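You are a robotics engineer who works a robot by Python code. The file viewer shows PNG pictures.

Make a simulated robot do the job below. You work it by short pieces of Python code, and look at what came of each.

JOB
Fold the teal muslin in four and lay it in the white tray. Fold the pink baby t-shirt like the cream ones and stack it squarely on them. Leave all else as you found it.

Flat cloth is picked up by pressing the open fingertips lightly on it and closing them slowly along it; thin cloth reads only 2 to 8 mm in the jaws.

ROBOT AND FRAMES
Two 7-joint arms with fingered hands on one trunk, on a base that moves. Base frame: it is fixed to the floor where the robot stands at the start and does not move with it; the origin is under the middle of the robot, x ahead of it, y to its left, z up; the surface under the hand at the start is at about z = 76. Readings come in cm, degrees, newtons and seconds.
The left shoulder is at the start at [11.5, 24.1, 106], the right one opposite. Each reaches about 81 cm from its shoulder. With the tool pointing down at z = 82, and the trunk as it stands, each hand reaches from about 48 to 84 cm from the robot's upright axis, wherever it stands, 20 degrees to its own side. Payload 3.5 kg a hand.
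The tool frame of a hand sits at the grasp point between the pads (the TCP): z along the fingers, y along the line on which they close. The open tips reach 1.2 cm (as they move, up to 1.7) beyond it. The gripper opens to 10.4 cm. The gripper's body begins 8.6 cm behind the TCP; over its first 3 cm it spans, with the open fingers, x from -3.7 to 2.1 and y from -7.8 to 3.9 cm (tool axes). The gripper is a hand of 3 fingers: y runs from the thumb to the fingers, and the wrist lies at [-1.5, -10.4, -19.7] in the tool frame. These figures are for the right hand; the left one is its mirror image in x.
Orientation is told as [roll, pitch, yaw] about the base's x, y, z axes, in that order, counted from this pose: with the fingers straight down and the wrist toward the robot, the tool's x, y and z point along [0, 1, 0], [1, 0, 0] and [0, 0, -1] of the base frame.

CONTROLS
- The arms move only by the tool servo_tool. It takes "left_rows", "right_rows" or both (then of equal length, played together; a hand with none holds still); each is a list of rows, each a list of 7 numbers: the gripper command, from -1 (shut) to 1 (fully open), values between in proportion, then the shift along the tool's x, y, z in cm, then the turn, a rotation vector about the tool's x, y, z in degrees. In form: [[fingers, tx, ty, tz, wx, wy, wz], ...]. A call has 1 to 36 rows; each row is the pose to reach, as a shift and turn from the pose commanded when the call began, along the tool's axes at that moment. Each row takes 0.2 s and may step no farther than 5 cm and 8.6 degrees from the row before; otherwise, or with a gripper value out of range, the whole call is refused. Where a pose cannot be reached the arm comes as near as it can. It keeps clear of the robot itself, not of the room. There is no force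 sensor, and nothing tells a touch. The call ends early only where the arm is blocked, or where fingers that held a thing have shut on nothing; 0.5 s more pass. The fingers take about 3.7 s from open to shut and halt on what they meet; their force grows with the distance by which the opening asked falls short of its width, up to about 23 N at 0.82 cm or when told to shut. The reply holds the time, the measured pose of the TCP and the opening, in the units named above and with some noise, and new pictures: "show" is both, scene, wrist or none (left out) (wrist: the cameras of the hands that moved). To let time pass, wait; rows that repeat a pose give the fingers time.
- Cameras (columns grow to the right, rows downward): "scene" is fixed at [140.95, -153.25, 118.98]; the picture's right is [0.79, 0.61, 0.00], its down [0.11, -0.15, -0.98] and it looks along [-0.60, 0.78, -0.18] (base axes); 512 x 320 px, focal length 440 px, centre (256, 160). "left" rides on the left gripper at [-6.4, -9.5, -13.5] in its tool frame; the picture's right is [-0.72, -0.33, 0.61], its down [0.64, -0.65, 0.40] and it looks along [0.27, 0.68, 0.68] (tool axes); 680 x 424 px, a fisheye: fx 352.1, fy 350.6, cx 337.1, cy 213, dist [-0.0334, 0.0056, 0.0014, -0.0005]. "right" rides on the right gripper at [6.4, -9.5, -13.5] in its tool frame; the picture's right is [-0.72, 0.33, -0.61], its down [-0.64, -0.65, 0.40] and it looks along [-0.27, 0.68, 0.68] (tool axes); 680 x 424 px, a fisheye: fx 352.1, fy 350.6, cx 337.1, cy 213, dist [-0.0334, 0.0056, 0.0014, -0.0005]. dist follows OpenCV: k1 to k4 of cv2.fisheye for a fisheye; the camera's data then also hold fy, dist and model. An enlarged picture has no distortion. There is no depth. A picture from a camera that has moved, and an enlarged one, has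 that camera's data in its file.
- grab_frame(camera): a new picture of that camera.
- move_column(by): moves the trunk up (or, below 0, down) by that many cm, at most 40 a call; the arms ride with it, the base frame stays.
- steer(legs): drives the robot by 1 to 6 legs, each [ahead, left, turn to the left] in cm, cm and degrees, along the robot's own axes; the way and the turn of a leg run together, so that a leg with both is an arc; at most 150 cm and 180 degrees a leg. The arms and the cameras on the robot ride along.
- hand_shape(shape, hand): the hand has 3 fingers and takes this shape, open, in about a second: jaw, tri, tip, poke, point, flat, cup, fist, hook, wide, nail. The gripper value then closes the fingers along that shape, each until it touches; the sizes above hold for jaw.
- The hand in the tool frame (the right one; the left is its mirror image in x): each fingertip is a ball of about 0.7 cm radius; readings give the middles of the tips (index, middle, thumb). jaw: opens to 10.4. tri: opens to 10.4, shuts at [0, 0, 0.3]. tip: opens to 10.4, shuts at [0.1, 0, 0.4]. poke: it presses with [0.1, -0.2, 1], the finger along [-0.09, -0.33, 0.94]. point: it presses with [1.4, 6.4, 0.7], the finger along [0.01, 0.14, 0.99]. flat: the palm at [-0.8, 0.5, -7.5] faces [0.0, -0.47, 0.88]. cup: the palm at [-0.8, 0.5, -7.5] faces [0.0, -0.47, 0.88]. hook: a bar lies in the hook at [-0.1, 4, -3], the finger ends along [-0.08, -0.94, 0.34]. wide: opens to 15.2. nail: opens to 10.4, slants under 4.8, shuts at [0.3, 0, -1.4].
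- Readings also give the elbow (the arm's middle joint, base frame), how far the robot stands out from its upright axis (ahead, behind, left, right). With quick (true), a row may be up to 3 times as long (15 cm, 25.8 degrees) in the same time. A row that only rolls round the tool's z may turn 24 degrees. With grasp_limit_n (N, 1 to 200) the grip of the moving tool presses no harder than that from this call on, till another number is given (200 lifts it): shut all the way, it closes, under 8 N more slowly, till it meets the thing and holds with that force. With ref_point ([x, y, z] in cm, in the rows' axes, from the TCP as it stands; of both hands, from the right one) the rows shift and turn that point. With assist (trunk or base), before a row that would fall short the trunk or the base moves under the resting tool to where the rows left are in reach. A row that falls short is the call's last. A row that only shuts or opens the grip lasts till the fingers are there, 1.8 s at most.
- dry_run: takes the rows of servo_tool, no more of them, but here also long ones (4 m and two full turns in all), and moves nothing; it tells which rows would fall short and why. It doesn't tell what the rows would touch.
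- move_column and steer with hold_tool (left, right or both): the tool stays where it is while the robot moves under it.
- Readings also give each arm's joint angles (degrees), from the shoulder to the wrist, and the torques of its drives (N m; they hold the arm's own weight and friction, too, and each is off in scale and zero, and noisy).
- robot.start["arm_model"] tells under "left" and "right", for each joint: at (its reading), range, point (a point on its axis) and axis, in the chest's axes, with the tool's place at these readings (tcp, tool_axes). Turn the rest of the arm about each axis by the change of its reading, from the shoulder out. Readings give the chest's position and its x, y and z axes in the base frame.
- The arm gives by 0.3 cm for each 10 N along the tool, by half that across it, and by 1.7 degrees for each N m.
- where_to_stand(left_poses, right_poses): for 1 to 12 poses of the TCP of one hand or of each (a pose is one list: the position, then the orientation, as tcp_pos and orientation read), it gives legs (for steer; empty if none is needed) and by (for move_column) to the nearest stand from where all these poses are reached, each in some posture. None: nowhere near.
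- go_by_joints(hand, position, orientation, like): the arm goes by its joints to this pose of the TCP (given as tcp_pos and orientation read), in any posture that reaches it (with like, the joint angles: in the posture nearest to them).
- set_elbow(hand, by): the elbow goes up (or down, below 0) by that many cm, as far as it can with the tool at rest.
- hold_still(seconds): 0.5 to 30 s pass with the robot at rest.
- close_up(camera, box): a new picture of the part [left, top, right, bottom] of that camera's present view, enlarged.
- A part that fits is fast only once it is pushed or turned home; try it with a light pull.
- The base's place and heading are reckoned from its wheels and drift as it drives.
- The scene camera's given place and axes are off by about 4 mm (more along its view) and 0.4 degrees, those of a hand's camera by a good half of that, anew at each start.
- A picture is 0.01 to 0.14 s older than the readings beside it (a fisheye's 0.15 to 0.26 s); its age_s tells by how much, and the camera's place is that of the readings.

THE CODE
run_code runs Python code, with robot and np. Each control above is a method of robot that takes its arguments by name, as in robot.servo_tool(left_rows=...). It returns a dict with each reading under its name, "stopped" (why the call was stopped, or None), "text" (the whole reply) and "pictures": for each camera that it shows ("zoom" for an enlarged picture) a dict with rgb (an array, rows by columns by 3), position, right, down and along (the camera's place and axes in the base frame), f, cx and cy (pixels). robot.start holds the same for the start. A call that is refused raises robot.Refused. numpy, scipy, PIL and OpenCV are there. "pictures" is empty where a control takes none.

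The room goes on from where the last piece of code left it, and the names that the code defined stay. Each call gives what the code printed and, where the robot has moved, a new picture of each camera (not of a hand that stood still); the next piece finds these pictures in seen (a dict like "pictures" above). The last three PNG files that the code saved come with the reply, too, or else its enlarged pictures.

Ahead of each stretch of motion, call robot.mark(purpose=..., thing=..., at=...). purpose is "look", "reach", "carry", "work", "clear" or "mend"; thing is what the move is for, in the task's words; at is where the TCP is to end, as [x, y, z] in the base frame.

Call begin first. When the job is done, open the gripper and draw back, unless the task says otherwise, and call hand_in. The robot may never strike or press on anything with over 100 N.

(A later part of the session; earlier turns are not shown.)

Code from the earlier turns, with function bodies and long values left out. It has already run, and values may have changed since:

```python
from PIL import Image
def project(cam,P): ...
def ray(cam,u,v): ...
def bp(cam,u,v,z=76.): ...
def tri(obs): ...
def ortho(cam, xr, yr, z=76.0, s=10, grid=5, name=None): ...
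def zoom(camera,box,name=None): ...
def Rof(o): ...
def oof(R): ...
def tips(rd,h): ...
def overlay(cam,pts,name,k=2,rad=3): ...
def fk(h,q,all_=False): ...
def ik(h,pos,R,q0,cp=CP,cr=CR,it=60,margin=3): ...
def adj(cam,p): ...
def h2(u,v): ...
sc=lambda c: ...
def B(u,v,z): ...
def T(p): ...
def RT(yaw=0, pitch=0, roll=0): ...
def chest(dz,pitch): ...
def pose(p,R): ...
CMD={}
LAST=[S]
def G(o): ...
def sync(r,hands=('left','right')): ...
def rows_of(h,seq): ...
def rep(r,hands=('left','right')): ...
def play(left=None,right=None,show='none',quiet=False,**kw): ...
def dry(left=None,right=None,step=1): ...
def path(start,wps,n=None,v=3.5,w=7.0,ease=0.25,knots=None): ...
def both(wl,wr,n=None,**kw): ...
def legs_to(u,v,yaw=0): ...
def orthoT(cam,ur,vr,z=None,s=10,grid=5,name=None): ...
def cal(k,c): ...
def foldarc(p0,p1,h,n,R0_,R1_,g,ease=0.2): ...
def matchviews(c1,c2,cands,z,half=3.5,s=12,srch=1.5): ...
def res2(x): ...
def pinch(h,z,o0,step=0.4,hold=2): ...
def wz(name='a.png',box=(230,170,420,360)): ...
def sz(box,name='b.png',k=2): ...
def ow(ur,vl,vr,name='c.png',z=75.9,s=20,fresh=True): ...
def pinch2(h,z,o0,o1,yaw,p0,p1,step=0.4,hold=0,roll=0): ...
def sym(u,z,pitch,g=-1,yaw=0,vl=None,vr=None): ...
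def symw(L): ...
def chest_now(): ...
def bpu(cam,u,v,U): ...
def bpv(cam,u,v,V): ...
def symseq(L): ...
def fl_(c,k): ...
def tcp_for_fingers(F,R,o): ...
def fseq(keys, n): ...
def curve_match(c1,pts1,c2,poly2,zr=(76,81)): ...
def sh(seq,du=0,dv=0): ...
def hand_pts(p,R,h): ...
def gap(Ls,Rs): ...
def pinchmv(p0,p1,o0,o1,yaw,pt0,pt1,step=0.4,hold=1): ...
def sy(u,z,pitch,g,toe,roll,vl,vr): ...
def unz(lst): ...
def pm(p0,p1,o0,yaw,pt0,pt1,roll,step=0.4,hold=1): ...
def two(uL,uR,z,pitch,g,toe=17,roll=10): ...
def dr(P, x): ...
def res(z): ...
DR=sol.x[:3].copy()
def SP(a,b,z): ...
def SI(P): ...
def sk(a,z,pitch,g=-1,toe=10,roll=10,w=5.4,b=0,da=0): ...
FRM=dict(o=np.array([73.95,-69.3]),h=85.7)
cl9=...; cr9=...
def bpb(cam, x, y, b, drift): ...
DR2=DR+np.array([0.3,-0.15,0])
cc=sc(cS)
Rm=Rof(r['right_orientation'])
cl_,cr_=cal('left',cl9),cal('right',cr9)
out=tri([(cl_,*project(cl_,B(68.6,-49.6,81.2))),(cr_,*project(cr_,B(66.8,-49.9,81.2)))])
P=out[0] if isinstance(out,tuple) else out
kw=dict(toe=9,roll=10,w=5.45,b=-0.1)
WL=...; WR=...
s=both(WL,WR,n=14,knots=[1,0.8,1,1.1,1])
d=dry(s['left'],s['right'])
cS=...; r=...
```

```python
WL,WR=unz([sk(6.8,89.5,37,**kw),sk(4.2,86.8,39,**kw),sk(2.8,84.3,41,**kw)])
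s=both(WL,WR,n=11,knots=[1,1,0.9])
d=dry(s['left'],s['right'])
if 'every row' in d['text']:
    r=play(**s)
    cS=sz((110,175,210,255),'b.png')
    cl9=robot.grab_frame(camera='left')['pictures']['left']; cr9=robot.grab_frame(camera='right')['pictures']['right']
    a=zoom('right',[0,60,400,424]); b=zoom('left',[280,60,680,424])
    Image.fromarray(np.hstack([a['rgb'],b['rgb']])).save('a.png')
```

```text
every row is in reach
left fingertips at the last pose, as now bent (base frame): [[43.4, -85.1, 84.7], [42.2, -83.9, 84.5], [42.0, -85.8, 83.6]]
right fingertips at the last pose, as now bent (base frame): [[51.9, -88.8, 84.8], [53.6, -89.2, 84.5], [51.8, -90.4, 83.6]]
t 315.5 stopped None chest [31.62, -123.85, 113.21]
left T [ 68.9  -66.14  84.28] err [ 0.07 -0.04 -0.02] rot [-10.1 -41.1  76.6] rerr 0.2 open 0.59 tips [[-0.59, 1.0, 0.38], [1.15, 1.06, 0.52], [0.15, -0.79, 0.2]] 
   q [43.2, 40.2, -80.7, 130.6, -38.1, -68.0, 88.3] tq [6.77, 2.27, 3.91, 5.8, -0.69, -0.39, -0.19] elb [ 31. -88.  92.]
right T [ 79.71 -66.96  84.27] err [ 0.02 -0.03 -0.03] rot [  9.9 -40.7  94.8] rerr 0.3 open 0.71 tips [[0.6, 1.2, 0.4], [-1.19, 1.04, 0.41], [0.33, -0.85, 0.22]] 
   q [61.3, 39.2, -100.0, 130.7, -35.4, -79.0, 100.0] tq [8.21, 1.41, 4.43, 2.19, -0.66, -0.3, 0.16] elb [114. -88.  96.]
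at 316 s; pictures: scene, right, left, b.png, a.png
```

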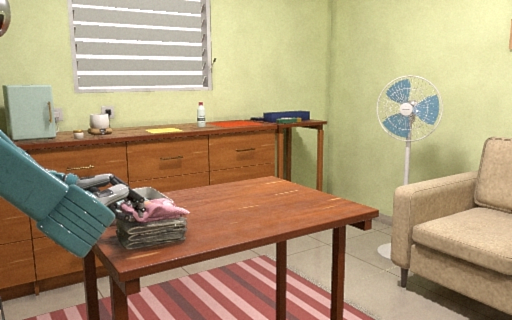

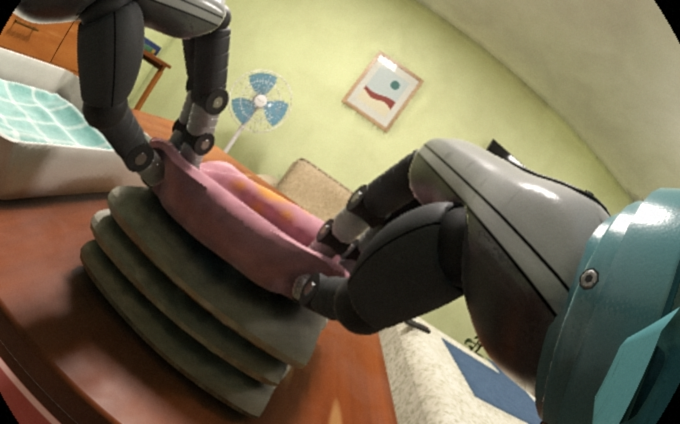

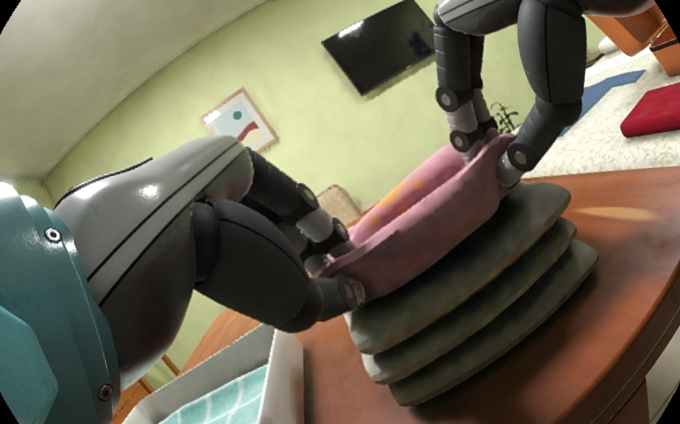

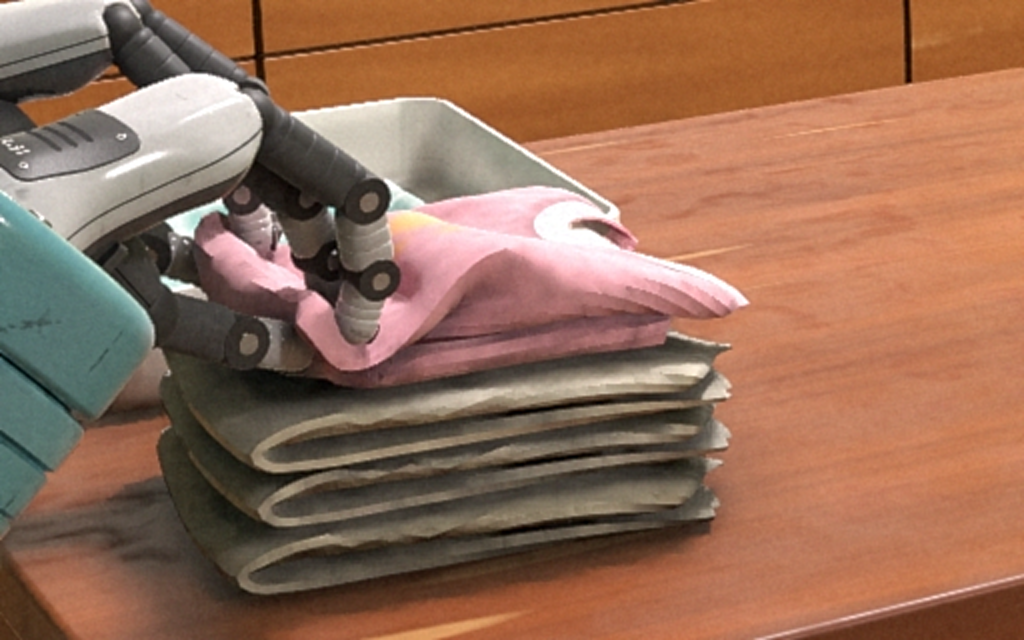

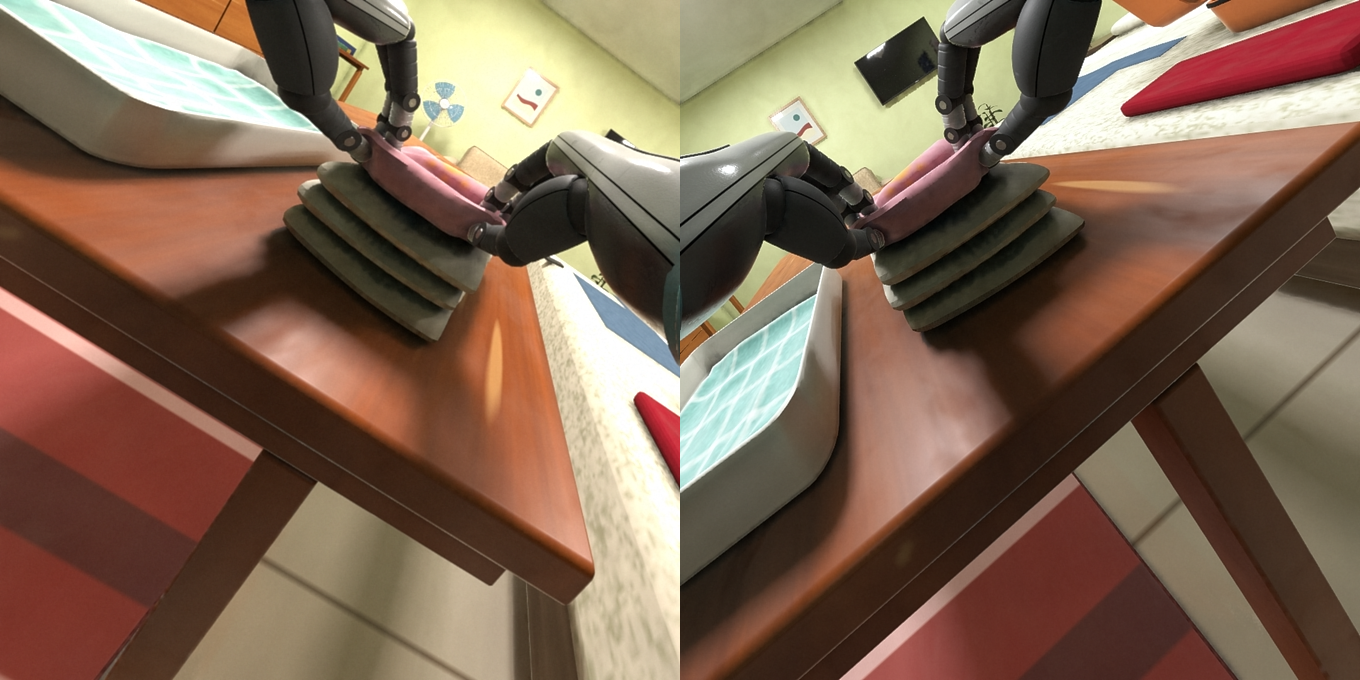

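```python
cc=sc(cS)
for nm,(x,y),b in [('cream neckR',(731,346),-4.1),('cream foldR',(252,457),-7),('pink neckR',(748,303),-4.3),('pink shR',(715,315),-6.3),('pink hemR',(668,340),-7),('pink neckL',(638,243),4.3),('apexR',(300,305),-7),('apexL',(200,220),7),('pink bottomR',(355,385),-7),('hump',(500,252),-5)]:
    print(nm,bpb(cc,*h2(x,y),b,DR2).round(1))
cl_,cr_=cal('left',cl9),cal('right',cr9)
for nm,pl_,pr_ in [('creamL fold corner',(352,332),(110,196)),('creamR fold corner',(569,196),(306,366))]:
    P,e=tri([(cl_,*pl_),(cr_,*pr_)]); print(nm,SI(P).round(1),e)
```

```text
cream neckR [17.3 -4.1 80.9]
cream foldR [ 0.3 -7.  80.9]
pink neckR [17.9 -4.3 82.4]
pink shR [16.  -6.3 82.9]
pink hemR [14.1 -7.  82.5]
pink neckL [16.9  4.3 82.5]
apexR [ 2.  -7.  85.6]
apexL [ 1.9  7.  84.9]
pink bottomR [ 3.6 -7.  82.7]
hump [ 9.1 -5.  85.8]
creamL fold corner [ 0.4  6.3 82.1] [0.5 0.5]
creamR fold corner [ 1.  -7.4 80.6] [0.02 0.02]
at 316 s; pictures: none, as the robot has not moved
```

```python
def dig(th,fi,toe=9,roll=10):
    th=np.array(th,float); fi=np.array(fi,float); dv=fi-th; sep=np.linalg.norm(dv)
    p=np.degrees(np.arctan2(dv[1],dv[0]))+np.degrees(0.15/sep); o=sep-1.5
    y=np.array([np.cos(np.radians(p)),np.sin(np.radians(p))]); z=np.array([np.sin(np.radians(p)),-np.cos(np.radians(p))])
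    tcp=fi-y*(o/2+0.7)-z*0.4
    return sk(tcp[0],tcp[1],p,G(o),toe=toe,roll=roll,w=5.45,b=-0.1),(tcp.round(2),round(p,1),round(o,2))
K=[sk(2.4,84.05,40,**kw)]
for th,fi in [((1.2,83.15),(3.4,84.55)),((0.1,83.05),(3.0,84.5)),((-0.9,83.05),(2.65,84.4)),((-1.8,83.1),(2.3,84.25)),((-2.2,83.6),(2.2,84.6)),((-2.2,85.0),(2.3,85.8)),((-1.8,86.8),(2.7,87.4)),((-1.0,88.4),(3.5,88.8))]:
    k_,info=dig(th,fi); K.append(k_); print(info)
Ls,Rs=unz(K); print(gap(Ls,Rs))
d=dry(Ls,Rs)
if 'every row' in d['text']:
    robot.mark(purpose='clear',thing='pink baby t-shirt',at=list(Ls[-1][0]))
    r=play(left=Ls,right=Rs)
    cS=sz((110,175,210,255),'b.png')
```

```text
(array([ 2.15, 84.14]), np.float64(35.8), np.float64(1.11))
(array([ 1.43, 84.08]), np.float64(29.2), np.float64(1.74))
(array([ 0.79, 84.04]), np.float64(23.1), np.float64(2.3))
(array([ 0.2, 84. ]), np.float64(17.7), np.float64(2.76))
(array([-4.000e-02,  8.443e+01]), np.float64(14.7), np.float64(3.01))
(array([3.000e-02, 8.573e+01]), np.float64(12.0), np.float64(3.07))
(array([ 0.44, 87.43]), np.float64(9.5), np.float64(3.04))
(array([ 1.26, 88.93]), np.float64(7.0), np.float64(3.02))
[8.3 8.1 7.9 7.6 7.3 7.1 6.9 6.8 6.6]
every row is in reach
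left fingertips at the last pose, as now bent (base frame): [[42.8, -86.4, 88.8], [41.5, -85.4, 88.4], [41.2, -87.5, 88.6]]
right fingertips at the last pose, as now bent (base frame): [[51.3, -90.1, 88.8], [53.0, -90.7, 88.4], [51.1, -92.1, 88.7]]
t 318.4 stopped None chest [31.61, -123.85, 113.23]
left T [ 68.64 -67.62  88.86] err [-0.07  0.03 -0.07] rot [-10.2  -7.   76.8] rerr 0.2 open 3.04 tips [[-0.66, 2.17, 0.41], [1.11, 2.34, 0.4], [-0.05, -2.34, 0.35]] 
   q [62.2, 34.0, -65.0, 135.1, 25.9, -91.6, 74.0] tq [9.51, 0.93, 4.53, 4.04, -0.73, 0.3, -0.2] elb [ 35. -80.  97.]
right T [ 79.59 -68.52  88.92] err [ 0.01 -0.06 -0.01] rot [ 9.9 -7.2 94.7] rerr 0.2 open 2.91 tips [[0.61, 2.22, 0.47], [-1.11, 2.21, 0.33], [-0.06, -2.35, 0.32]] 
   q [78.7, 36.9, -82.0, 135.4, 29.6, -86.4, 88.2] tq [10.21, 0.35, 5.17, 1.09, -0.67, 0.19, 0.24] elb [113. -83. 103.]
at 318 s; pictures: scene, right, left, b.png
```

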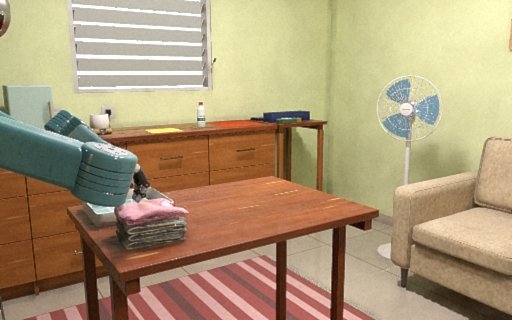

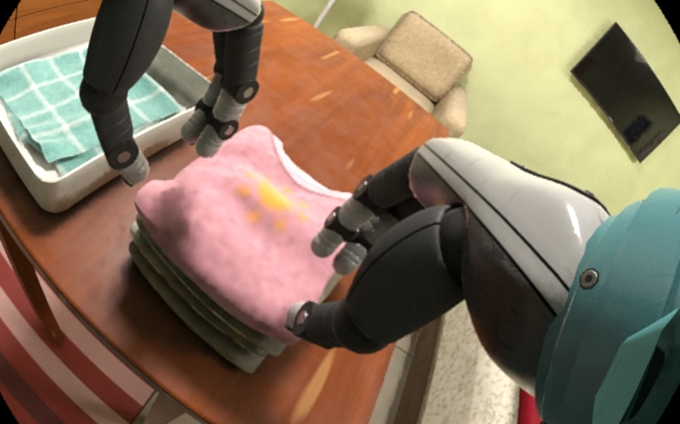

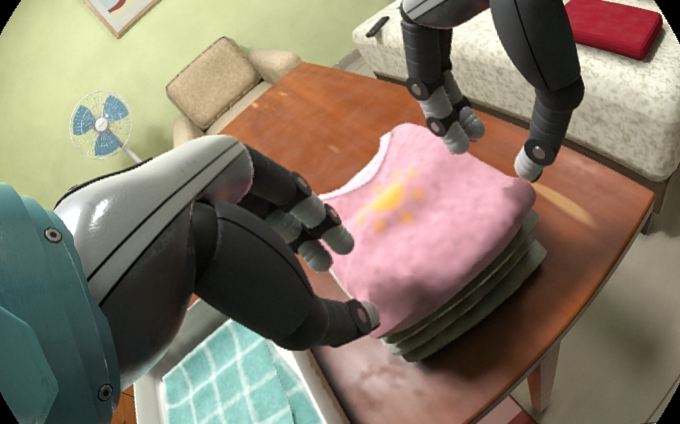

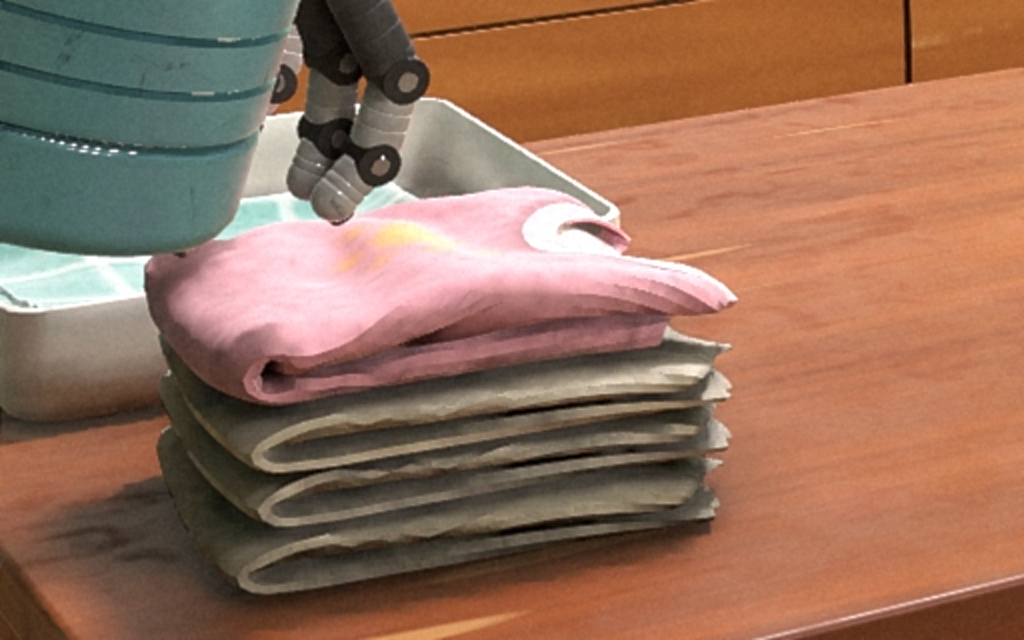

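```python
cc=sc(cS)
for nm,(x,y),b in [('cream neckR',(731,346),-4.1),('cream foldR',(252,457),-7),('pink neckR',(738,300),-4.3),('pink hemR',(668,335),-7),('pink foldR',(243,383),-7),('pink foldR top',(275,335),-7),('pink foldR bot',(275,405),-7),('side top',(480,272),-6),('side bot',(480,372),-7),('sun',(397,236),0),('pink foldL',(145,280),7),('cream foldL',(160,345),7)]:
    print(nm,bpb(cc,*h2(x,y),b,DR2).round(1))
cl9=robot.grab_frame(camera='left')['pictures']['left']; cr9=robot.grab_frame(camera='right')['pictures']['right']
a=zoom('right',[110,110,380,380]); b=zoom('left',[300,110,570,380])
Image.fromarray(np.hstack([a['rgb'],b['rgb']])).save('a.png')
o1=orthoT(cal('left',cl9),(62,88),(-74,-46),z=83.3,s=24,grid=2); o2=orthoT(cal('right',cr9),(62,88),(-74,-46),z=83.3,s=24,grid=2)
Image.fromarray(np.hstack([o1,o2])).save('c.png')
P,e=tri([(cal('left',cl9),388,198),(cal('right',cr9),270,195)]); print('sun',SI(P).round(1),e)
```

```text
cream neckR [17.3 -4.1 80.9]
cream foldR [ 0.3 -7.  80.9]
pink neckR [17.5 -4.3 82.6]
pink hemR [14.1 -7.  82.7]
pink foldR [ 0.1 -7.  83.3]
pink foldR top [ 1.2 -7.  84.7]
pink foldR bot [ 1.1 -7.  82.4]
side top [ 8.1 -6.  85.5]
side bot [ 7.7 -7.  82.4]
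sun [ 7.  -0.  85.3]
pink foldL [-0.1  7.  83. ]
cream foldL [ 0.3  7.  80.6]
sun [ 7.   0.4 85.9] [0.06 0.06]
at 318 s; pictures: a.png, c.png
```

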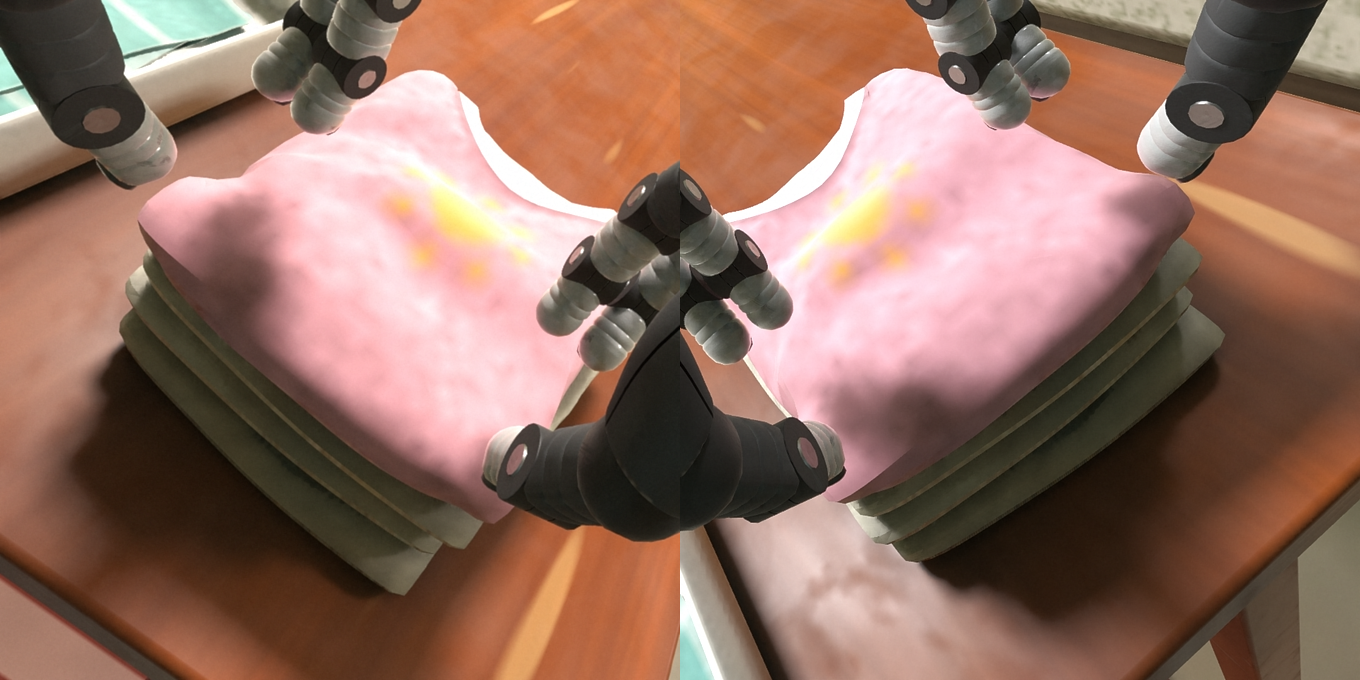

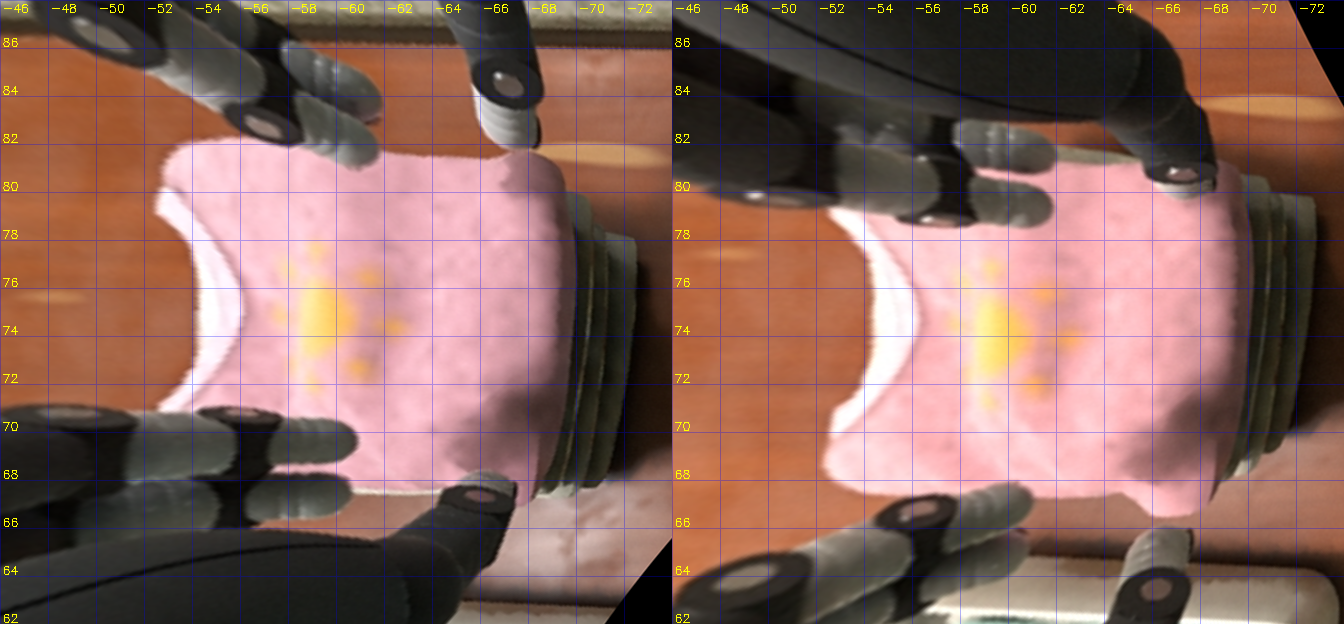

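```python
H=FRM['h']
WL=[(SP(1.5,9,94),RT(H-9,5,-6),G(6)),(SP(0,22,100),RT(H-10,5,0),1.0)]
WR=[(SP(3.5,-6.5,92),RT(H+25,12,6),G(5)),(SP(7.5,-4.5,91.5),RT(H+62,24,0),G(8.5)),(SP(8.5,-3.0,90),RT(H+80,28,0),1.0)]
Ls=path(CMD['left'],WL,n=12); Rs=path(CMD['right'],WR,n=15,knots=[0.8,1.2,0.8])
tail=[(SP(8.5,-3.0,83),RT(H+80,28,0),1.0),(SP(8.5,-3.0,76),RT(H+80,28,0),1.0)]
print(gap(Ls,Rs))
d=dry(Ls,Rs+tail)
```

```text
[ 6.9  7.9  9.7 12.1 14.6 18.1 20.1 21.8 23.8 25.7 26.8 27.  26.9 26.8
 26.8]
every row is in reach
left fingertips at the last pose, as now bent (base frame): [[27.8, -79.8, 99.8], [26.4, -78.7, 99.8], [24.7, -83.1, 99.5]]
right fingertips at the last pose, as now bent (base frame): [[50.2, -83.1, 76.7], [51.1, -81.7, 76.7], [53.9, -84.7, 74.6]]
at 318 s; pictures: scene
```

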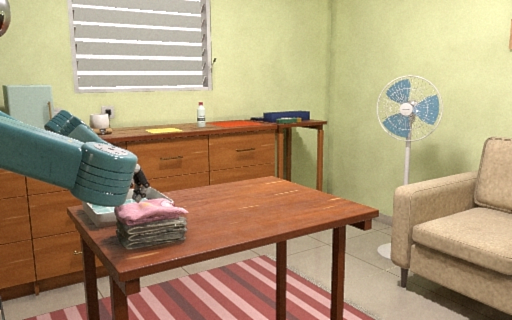

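```python
WR=[(SP(3.5,-6.5,91.5),RT(H+25,12,6),G(3.5)),(SP(7.5,-4.5,91.5),RT(H+62,24,0),G(4.5)),(SP(8.5,-3.0,90.5),RT(H+80,28,0),G(5.5))]
Rs=path(CMD['right'],WR,n=16,knots=[0.8,1.2,0.8])
d=dry(Ls,Rs)
if 'every row' in d['text']:
    robot.mark(purpose='reach',thing='pink baby t-shirt (pat it flat)',at=list(SP(8.5,-3,77)))
    r=play(left=Ls,right=Rs,quiet=True)
    r=robot.hand_shape(shape='flat',hand='right'); LAST[0]=r; CMD['right']=(CMD['right'][0],CMD['right'][1],1.0); rep(r)
    Rm=Rof(r['right_orientation']); p=np.array(r['right_tcp_pos'])
    print([SI(p+Rm@np.array(t)).round(1) for t in r['right_fingertips']],'palm',SI(p+Rm@np.array([-0.8,0.5,-7.5])).round(1))
    cS=sz((100,130,230,255),'b.png')
    cl9=robot.grab_frame(camera='left')['pictures']['left']; Image.fromarray(cl9['rgb']).save('a.png')
```

```text
every row is in reach
left fingertips at the last pose, as now bent (base frame): [[27.8, -79.8, 99.8], [26.4, -78.7, 99.8], [24.7, -83.1, 99.5]]
right fingertips at the last pose, as now bent (base frame): [[50.2, -83.1, 91.2], [51.1, -81.7, 91.2], [53.9, -84.7, 89.1]]
t 322.9 stopped None chest [31.61, -123.86, 113.24]
left T [ 52.   -67.62  99.99] err [-0.01  0.03 -0.01] rot [ 0.  -5.2 75.7] rerr 0.2 open 9.49 tips [[-0.57, 5.84, 0.26], [1.19, 5.87, 0.3], [0.02, -5.94, 0.14]] 
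   q [71.0, 62.1, -40.4, 143.1, 61.6, -93.5, 57.0] tq [7.93, 3.35, 4.25, 1.91, -0.65, 0.22, -0.16] elb [ 23. -86. 107.]
right T [ 77.57 -61.13  90.49] err [-0.01 -0.08 -0.01] rot [ 1.000e-01 -2.800e+01  1.656e+02] rerr 0.1 open 0.0 tips [[1.01, 9.21, -1.9], [-1.13, 10.46, -1.77], [4.61, 5.31, -4.45]] 
   q [83.1, 42.8, -83.6, 98.1, 122.1, -31.5, -52.3] tq [12.33, 1.17, 6.5, 0.3, 0.54, 0.65, 0.21] elb [116. -84. 106.]
[array([ 8.7,  4.3, 96.5]), array([11. ,  5.1, 97. ]), array([ 4.3,  0.4, 96.9])] palm [ 8.7 -6.2 97.3]
at 324 s; pictures: scene, right, left, b.png, a.png
```

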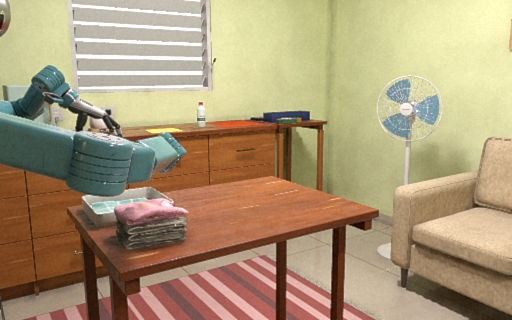

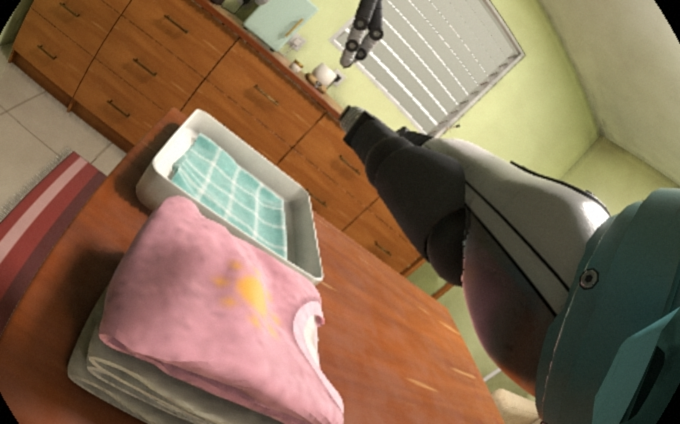

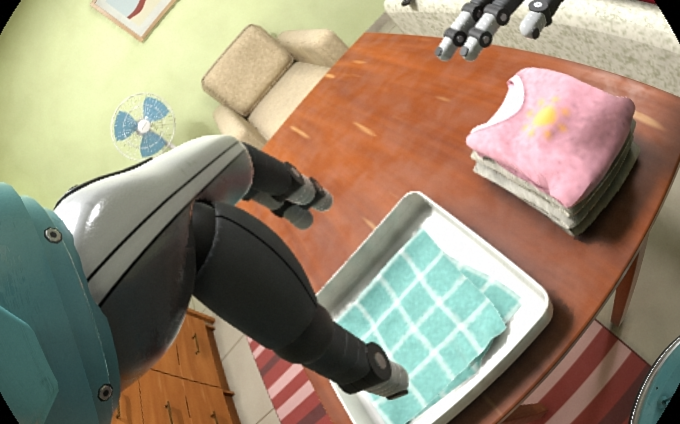

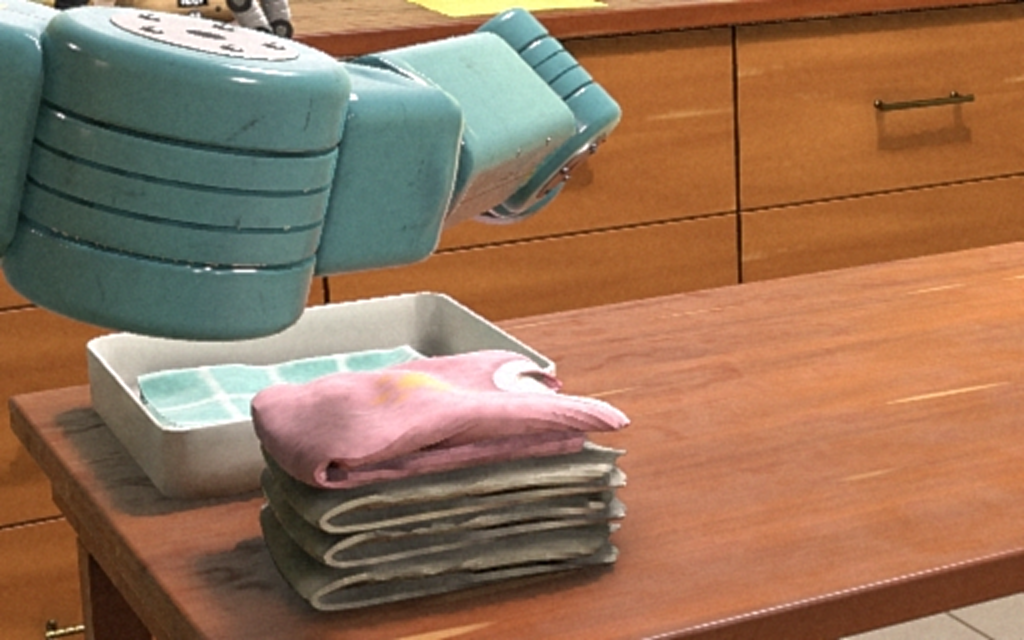

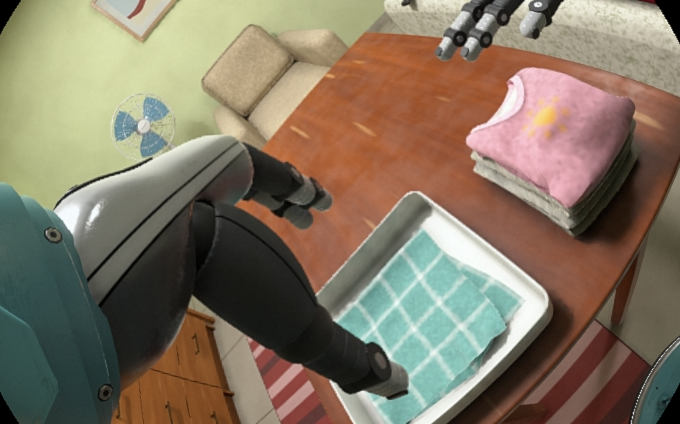

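```python
Rp=RT(H+82,30.5,0)
Rs=path(CMD['right'],[(SP(8.6,-1.8,81.5),Rp,1.0),(SP(8.6,-1.8,76.6),Rp,1.0)],n=11,knots=[1,1.1])
d=dry(None,Rs)
if 'every row' in d['text']:
    robot.mark(purpose='work',thing='pink baby t-shirt (pat it flat)',at=list(Rs[-1][0]))
    r=play(right=Rs); rep(r,['right'])
    cS=sz((100,165,220,255),'b.png')
    a=zoom('left',[430,20,660,250]); Image.fromarray(a['rgb']).save('a.png')
```

```text
every row is in reach
right fingertips at the last pose, as now bent (base frame): [[44.6, -80.4, 83.7], [44.9, -77.9, 83.7], [47.0, -85.3, 83.5]]
t 327.9 stopped None chest [31.6, -123.89, 113.22]
right T [ 76.32 -60.9   76.96] err [-0.07 -0.04  0.36] rot [  0.2 -30.6 167.6] rerr 0.2 open 0.0 tips [[1.23, 9.69, -2.51], [-1.14, 10.6, -1.95], [3.95, 5.71, -4.71]] 
   q [62.1, 32.5, -75.1, 78.6, 129.3, -35.6, -81.3] tq [8.93, 1.52, 3.23, 0.01, -0.37, 0.0, -0.05] elb [111. -85.  96.]
t 327.9 stopped None chest [31.6, -123.89, 113.22]
right T [ 76.32 -60.9   76.96] err [-0.07 -0.04  0.36] rot [  0.2 -30.6 167.6] rerr 0.2 open 0.0 tips [[1.23, 9.69, -2.51], [-1.14, 10.6, -1.95], [3.95, 5.71, -4.71]] 
   q [62.1, 32.5, -75.1, 78.6, 129.3, -35.6, -81.3] tq [8.93, 1.52, 3.23, 0.01, -0.37, 0.0, -0.05] elb [111. -85.  96.]
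at 329 s; pictures: scene, right, b.png, a.png
```

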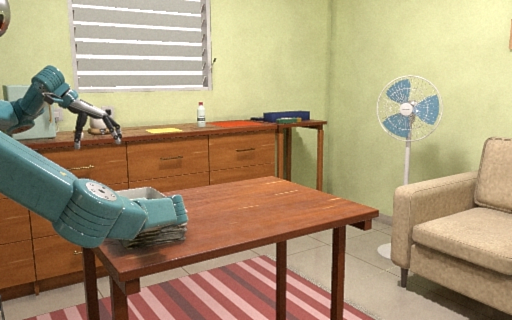

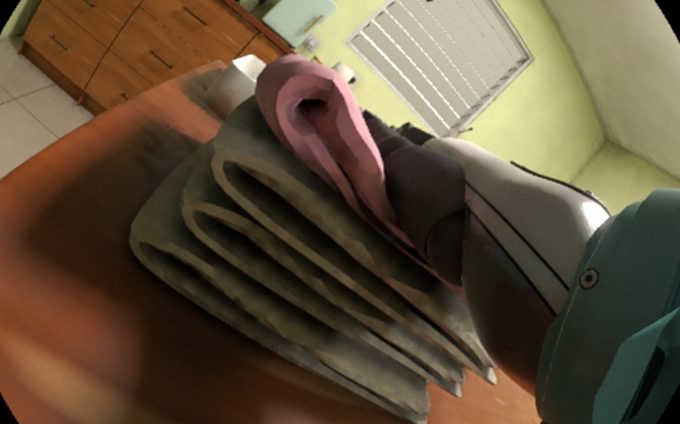

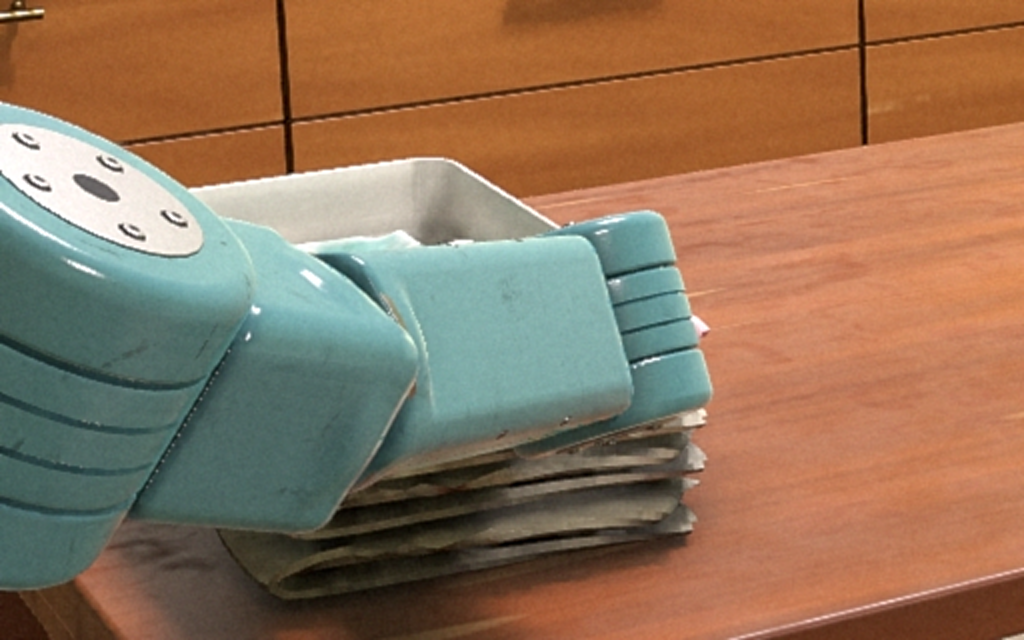

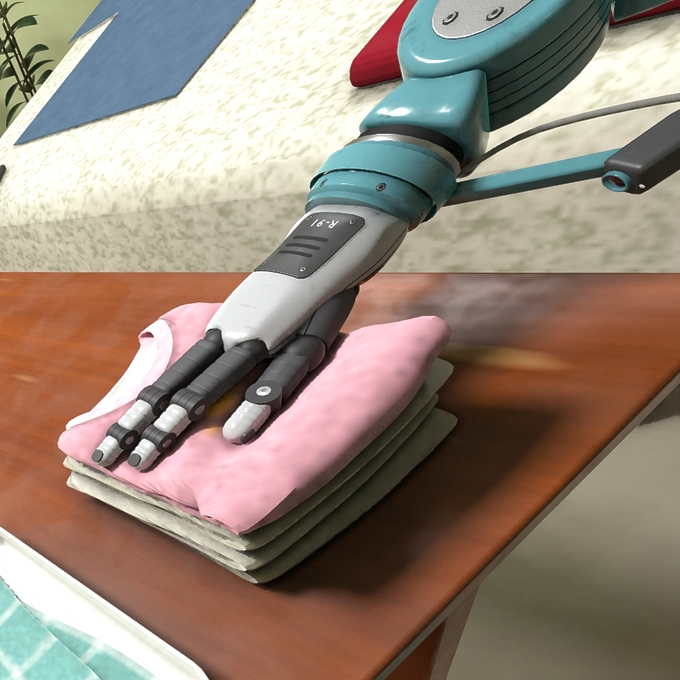

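```python
Rs=path(CMD['right'],[(SP(8.6,-1.8,82),Rp,1.0),(SP(7,-8,91),RT(H+65,24,0),1.0),(SP(3,-20,98),RT(H+25,10,0),1.0)],n=18,knots=[1.0,1,1.3])
d=dry(None,Rs)
if 'every row' in d['text']:
    robot.mark(purpose='clear',thing='pink baby t-shirt',at=list(Rs[-1][0]))
    r=play(right=Rs)
    cS=sz((105,180,205,255),'b.png')
    a=zoom('left',[450,50,650,250]); Image.fromarray(a['rgb']).save('a.png')
```

```text
every row is in reach
right fingertips at the last pose, as now bent (base frame): [[64.2, -86.7, 102.1], [66.5, -85.6, 101.8], [61.9, -90.9, 103.6]]
t 334.8 stopped None chest [31.64, -123.81, 113.08]
right T [ 94.12 -67.87  97.98] err [ 0.01 -0.06 -0.02] rot [ 1.000e-01 -1.030e+01  1.106e+02] rerr 0.3 open 9.61 tips [[1.18, 9.6, -2.49], [-1.14, 10.6, -1.95], [3.95, 5.71, -4.71]] 
   q [113.9, 71.0, -96.9, 139.1, 59.9, -57.8, 54.2] tq [8.79, -1.16, 5.64, -1.39, -0.32, 0.43, 0.23] elb [124. -95. 115.]
at 335 s; pictures: scene, right, b.png, a.png
```

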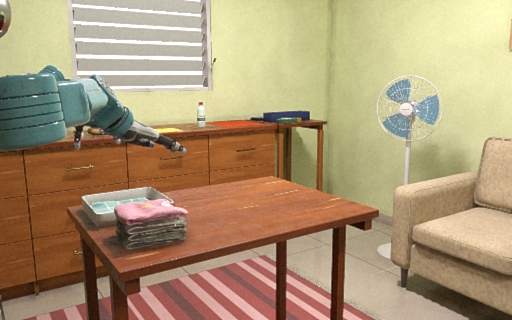

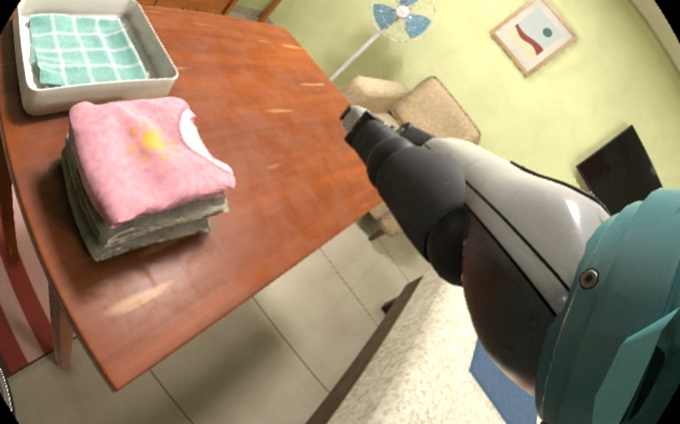

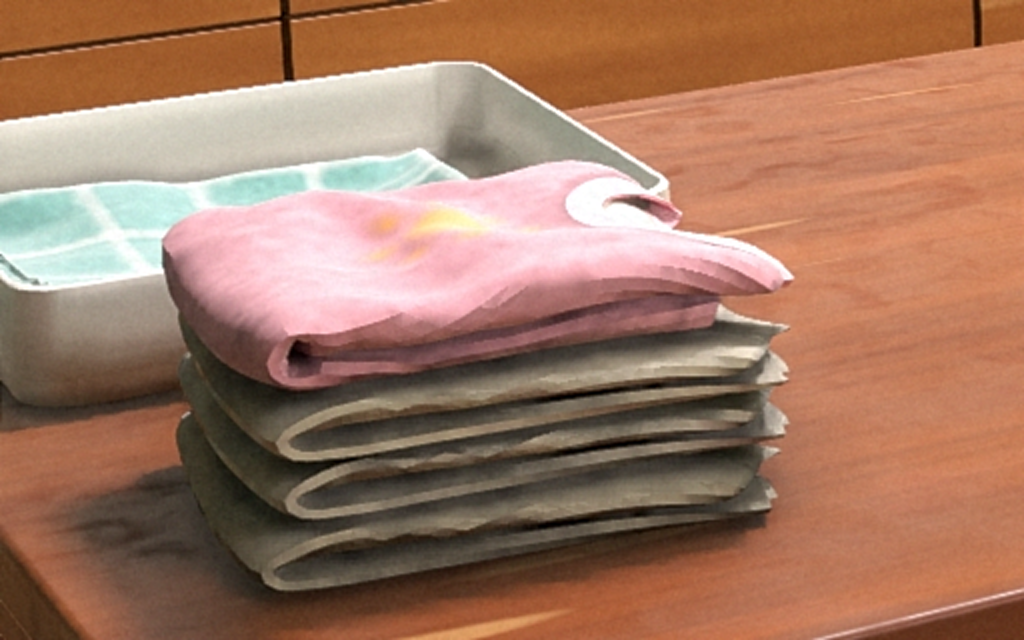

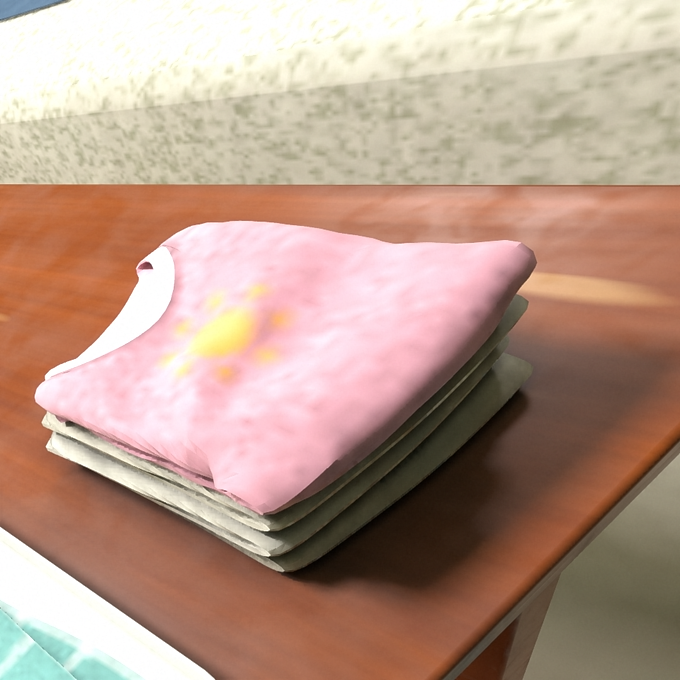

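```python
cc=sc(cS)
for nm,(x,y),b in [('cream neckR',(789,327),-4.1),('cream foldR',(277,445),-7),('pink neckR',(794,279),-4.3),('pink hemR',(718,315),-7),('pink foldR',(270,367),-7),('side top',(560,268),-6),('side bot',(560,350),-7),('sun',(447,222),0),('pink foldL',(162,255),7)]:
    print(nm,bpb(cc,*h2(x,y),b,DR2).round(1))
cl9=robot.grab_frame(camera='left')['pictures']['left']; cr9=robot.grab_frame(camera='right')['pictures']['right']
P,e=tri([(cal('left',a),228,333),(cal('right',cr9),152,140)]); print('sun',SI(P).round(1),e)
o1=orthoT(cal('left',cl9),(32,88),(-76,-44),z=84,s=14,grid=2); o2=orthoT(cal('right',cr9),(32,88),(-76,-44),z=84,s=14,grid=2); o3=orthoT(cal('left',cl9),(32,88),(-76,-44),z=76.8,s=14,grid=2)
Image.fromarray(np.hstack([o1,o2,o3])).save('c.png')
b=zoom('right',[0,0,260,260]); Image.fromarray(b['rgb']).save('a.png')
```

```text
cream neckR [17.3 -4.1 80.9]
cream foldR [ 0.3 -7.  80.9]
pink neckR [17.5 -4.3 82.5]
pink hemR [14.  -7.  82.7]
pink foldR [ 0.2 -7.  83.3]
side top [ 9.3 -6.  84.6]
side bot [ 8.9 -7.  82.4]
sun [ 7.5  0.  84.8]
pink foldL [-0.1  7.  83. ]
sun [ 7.5  0.2 84.8] [0.05 0.05]
at 338 s; pictures: c.png, a.png
```

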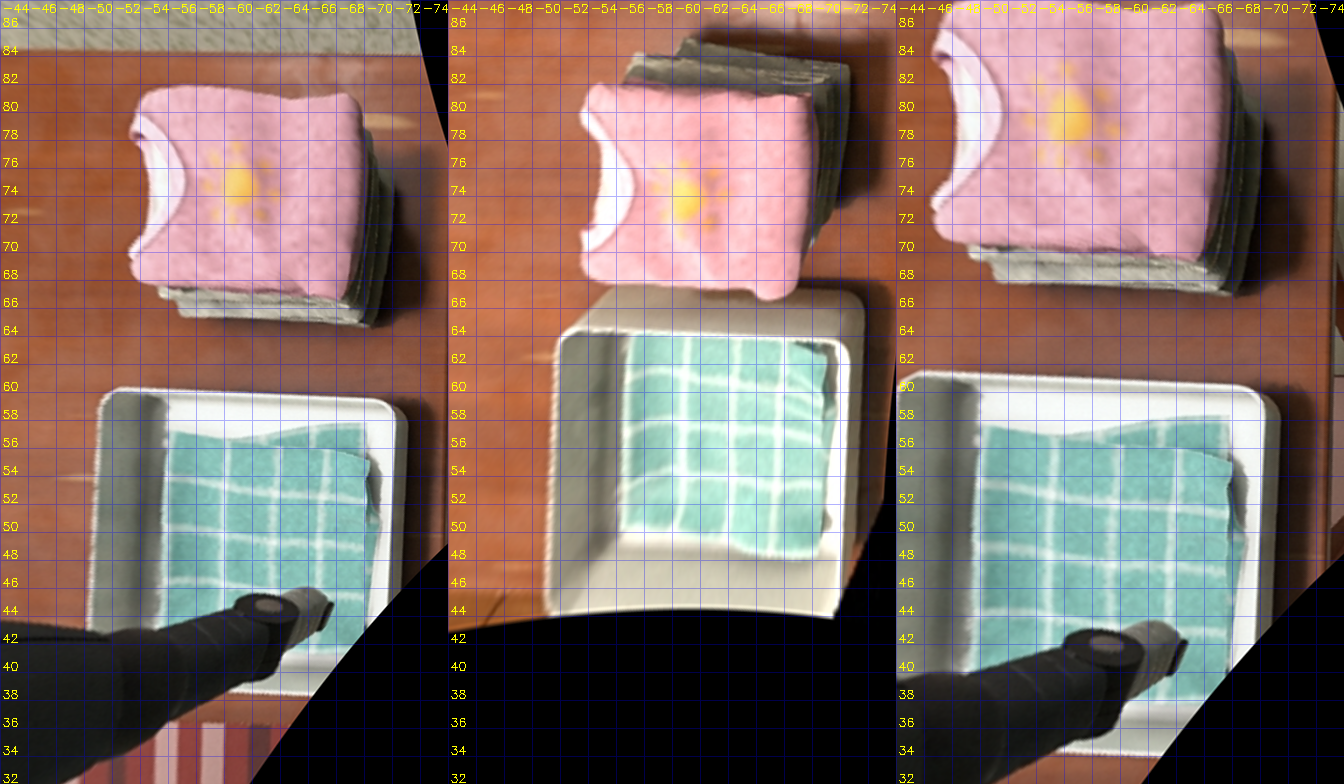

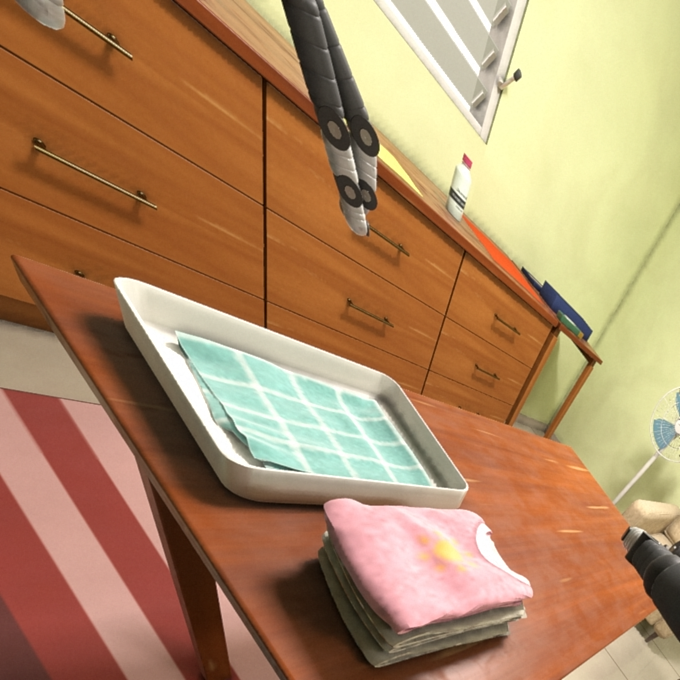

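Request:
hand_in()

```text
Handed in.
```

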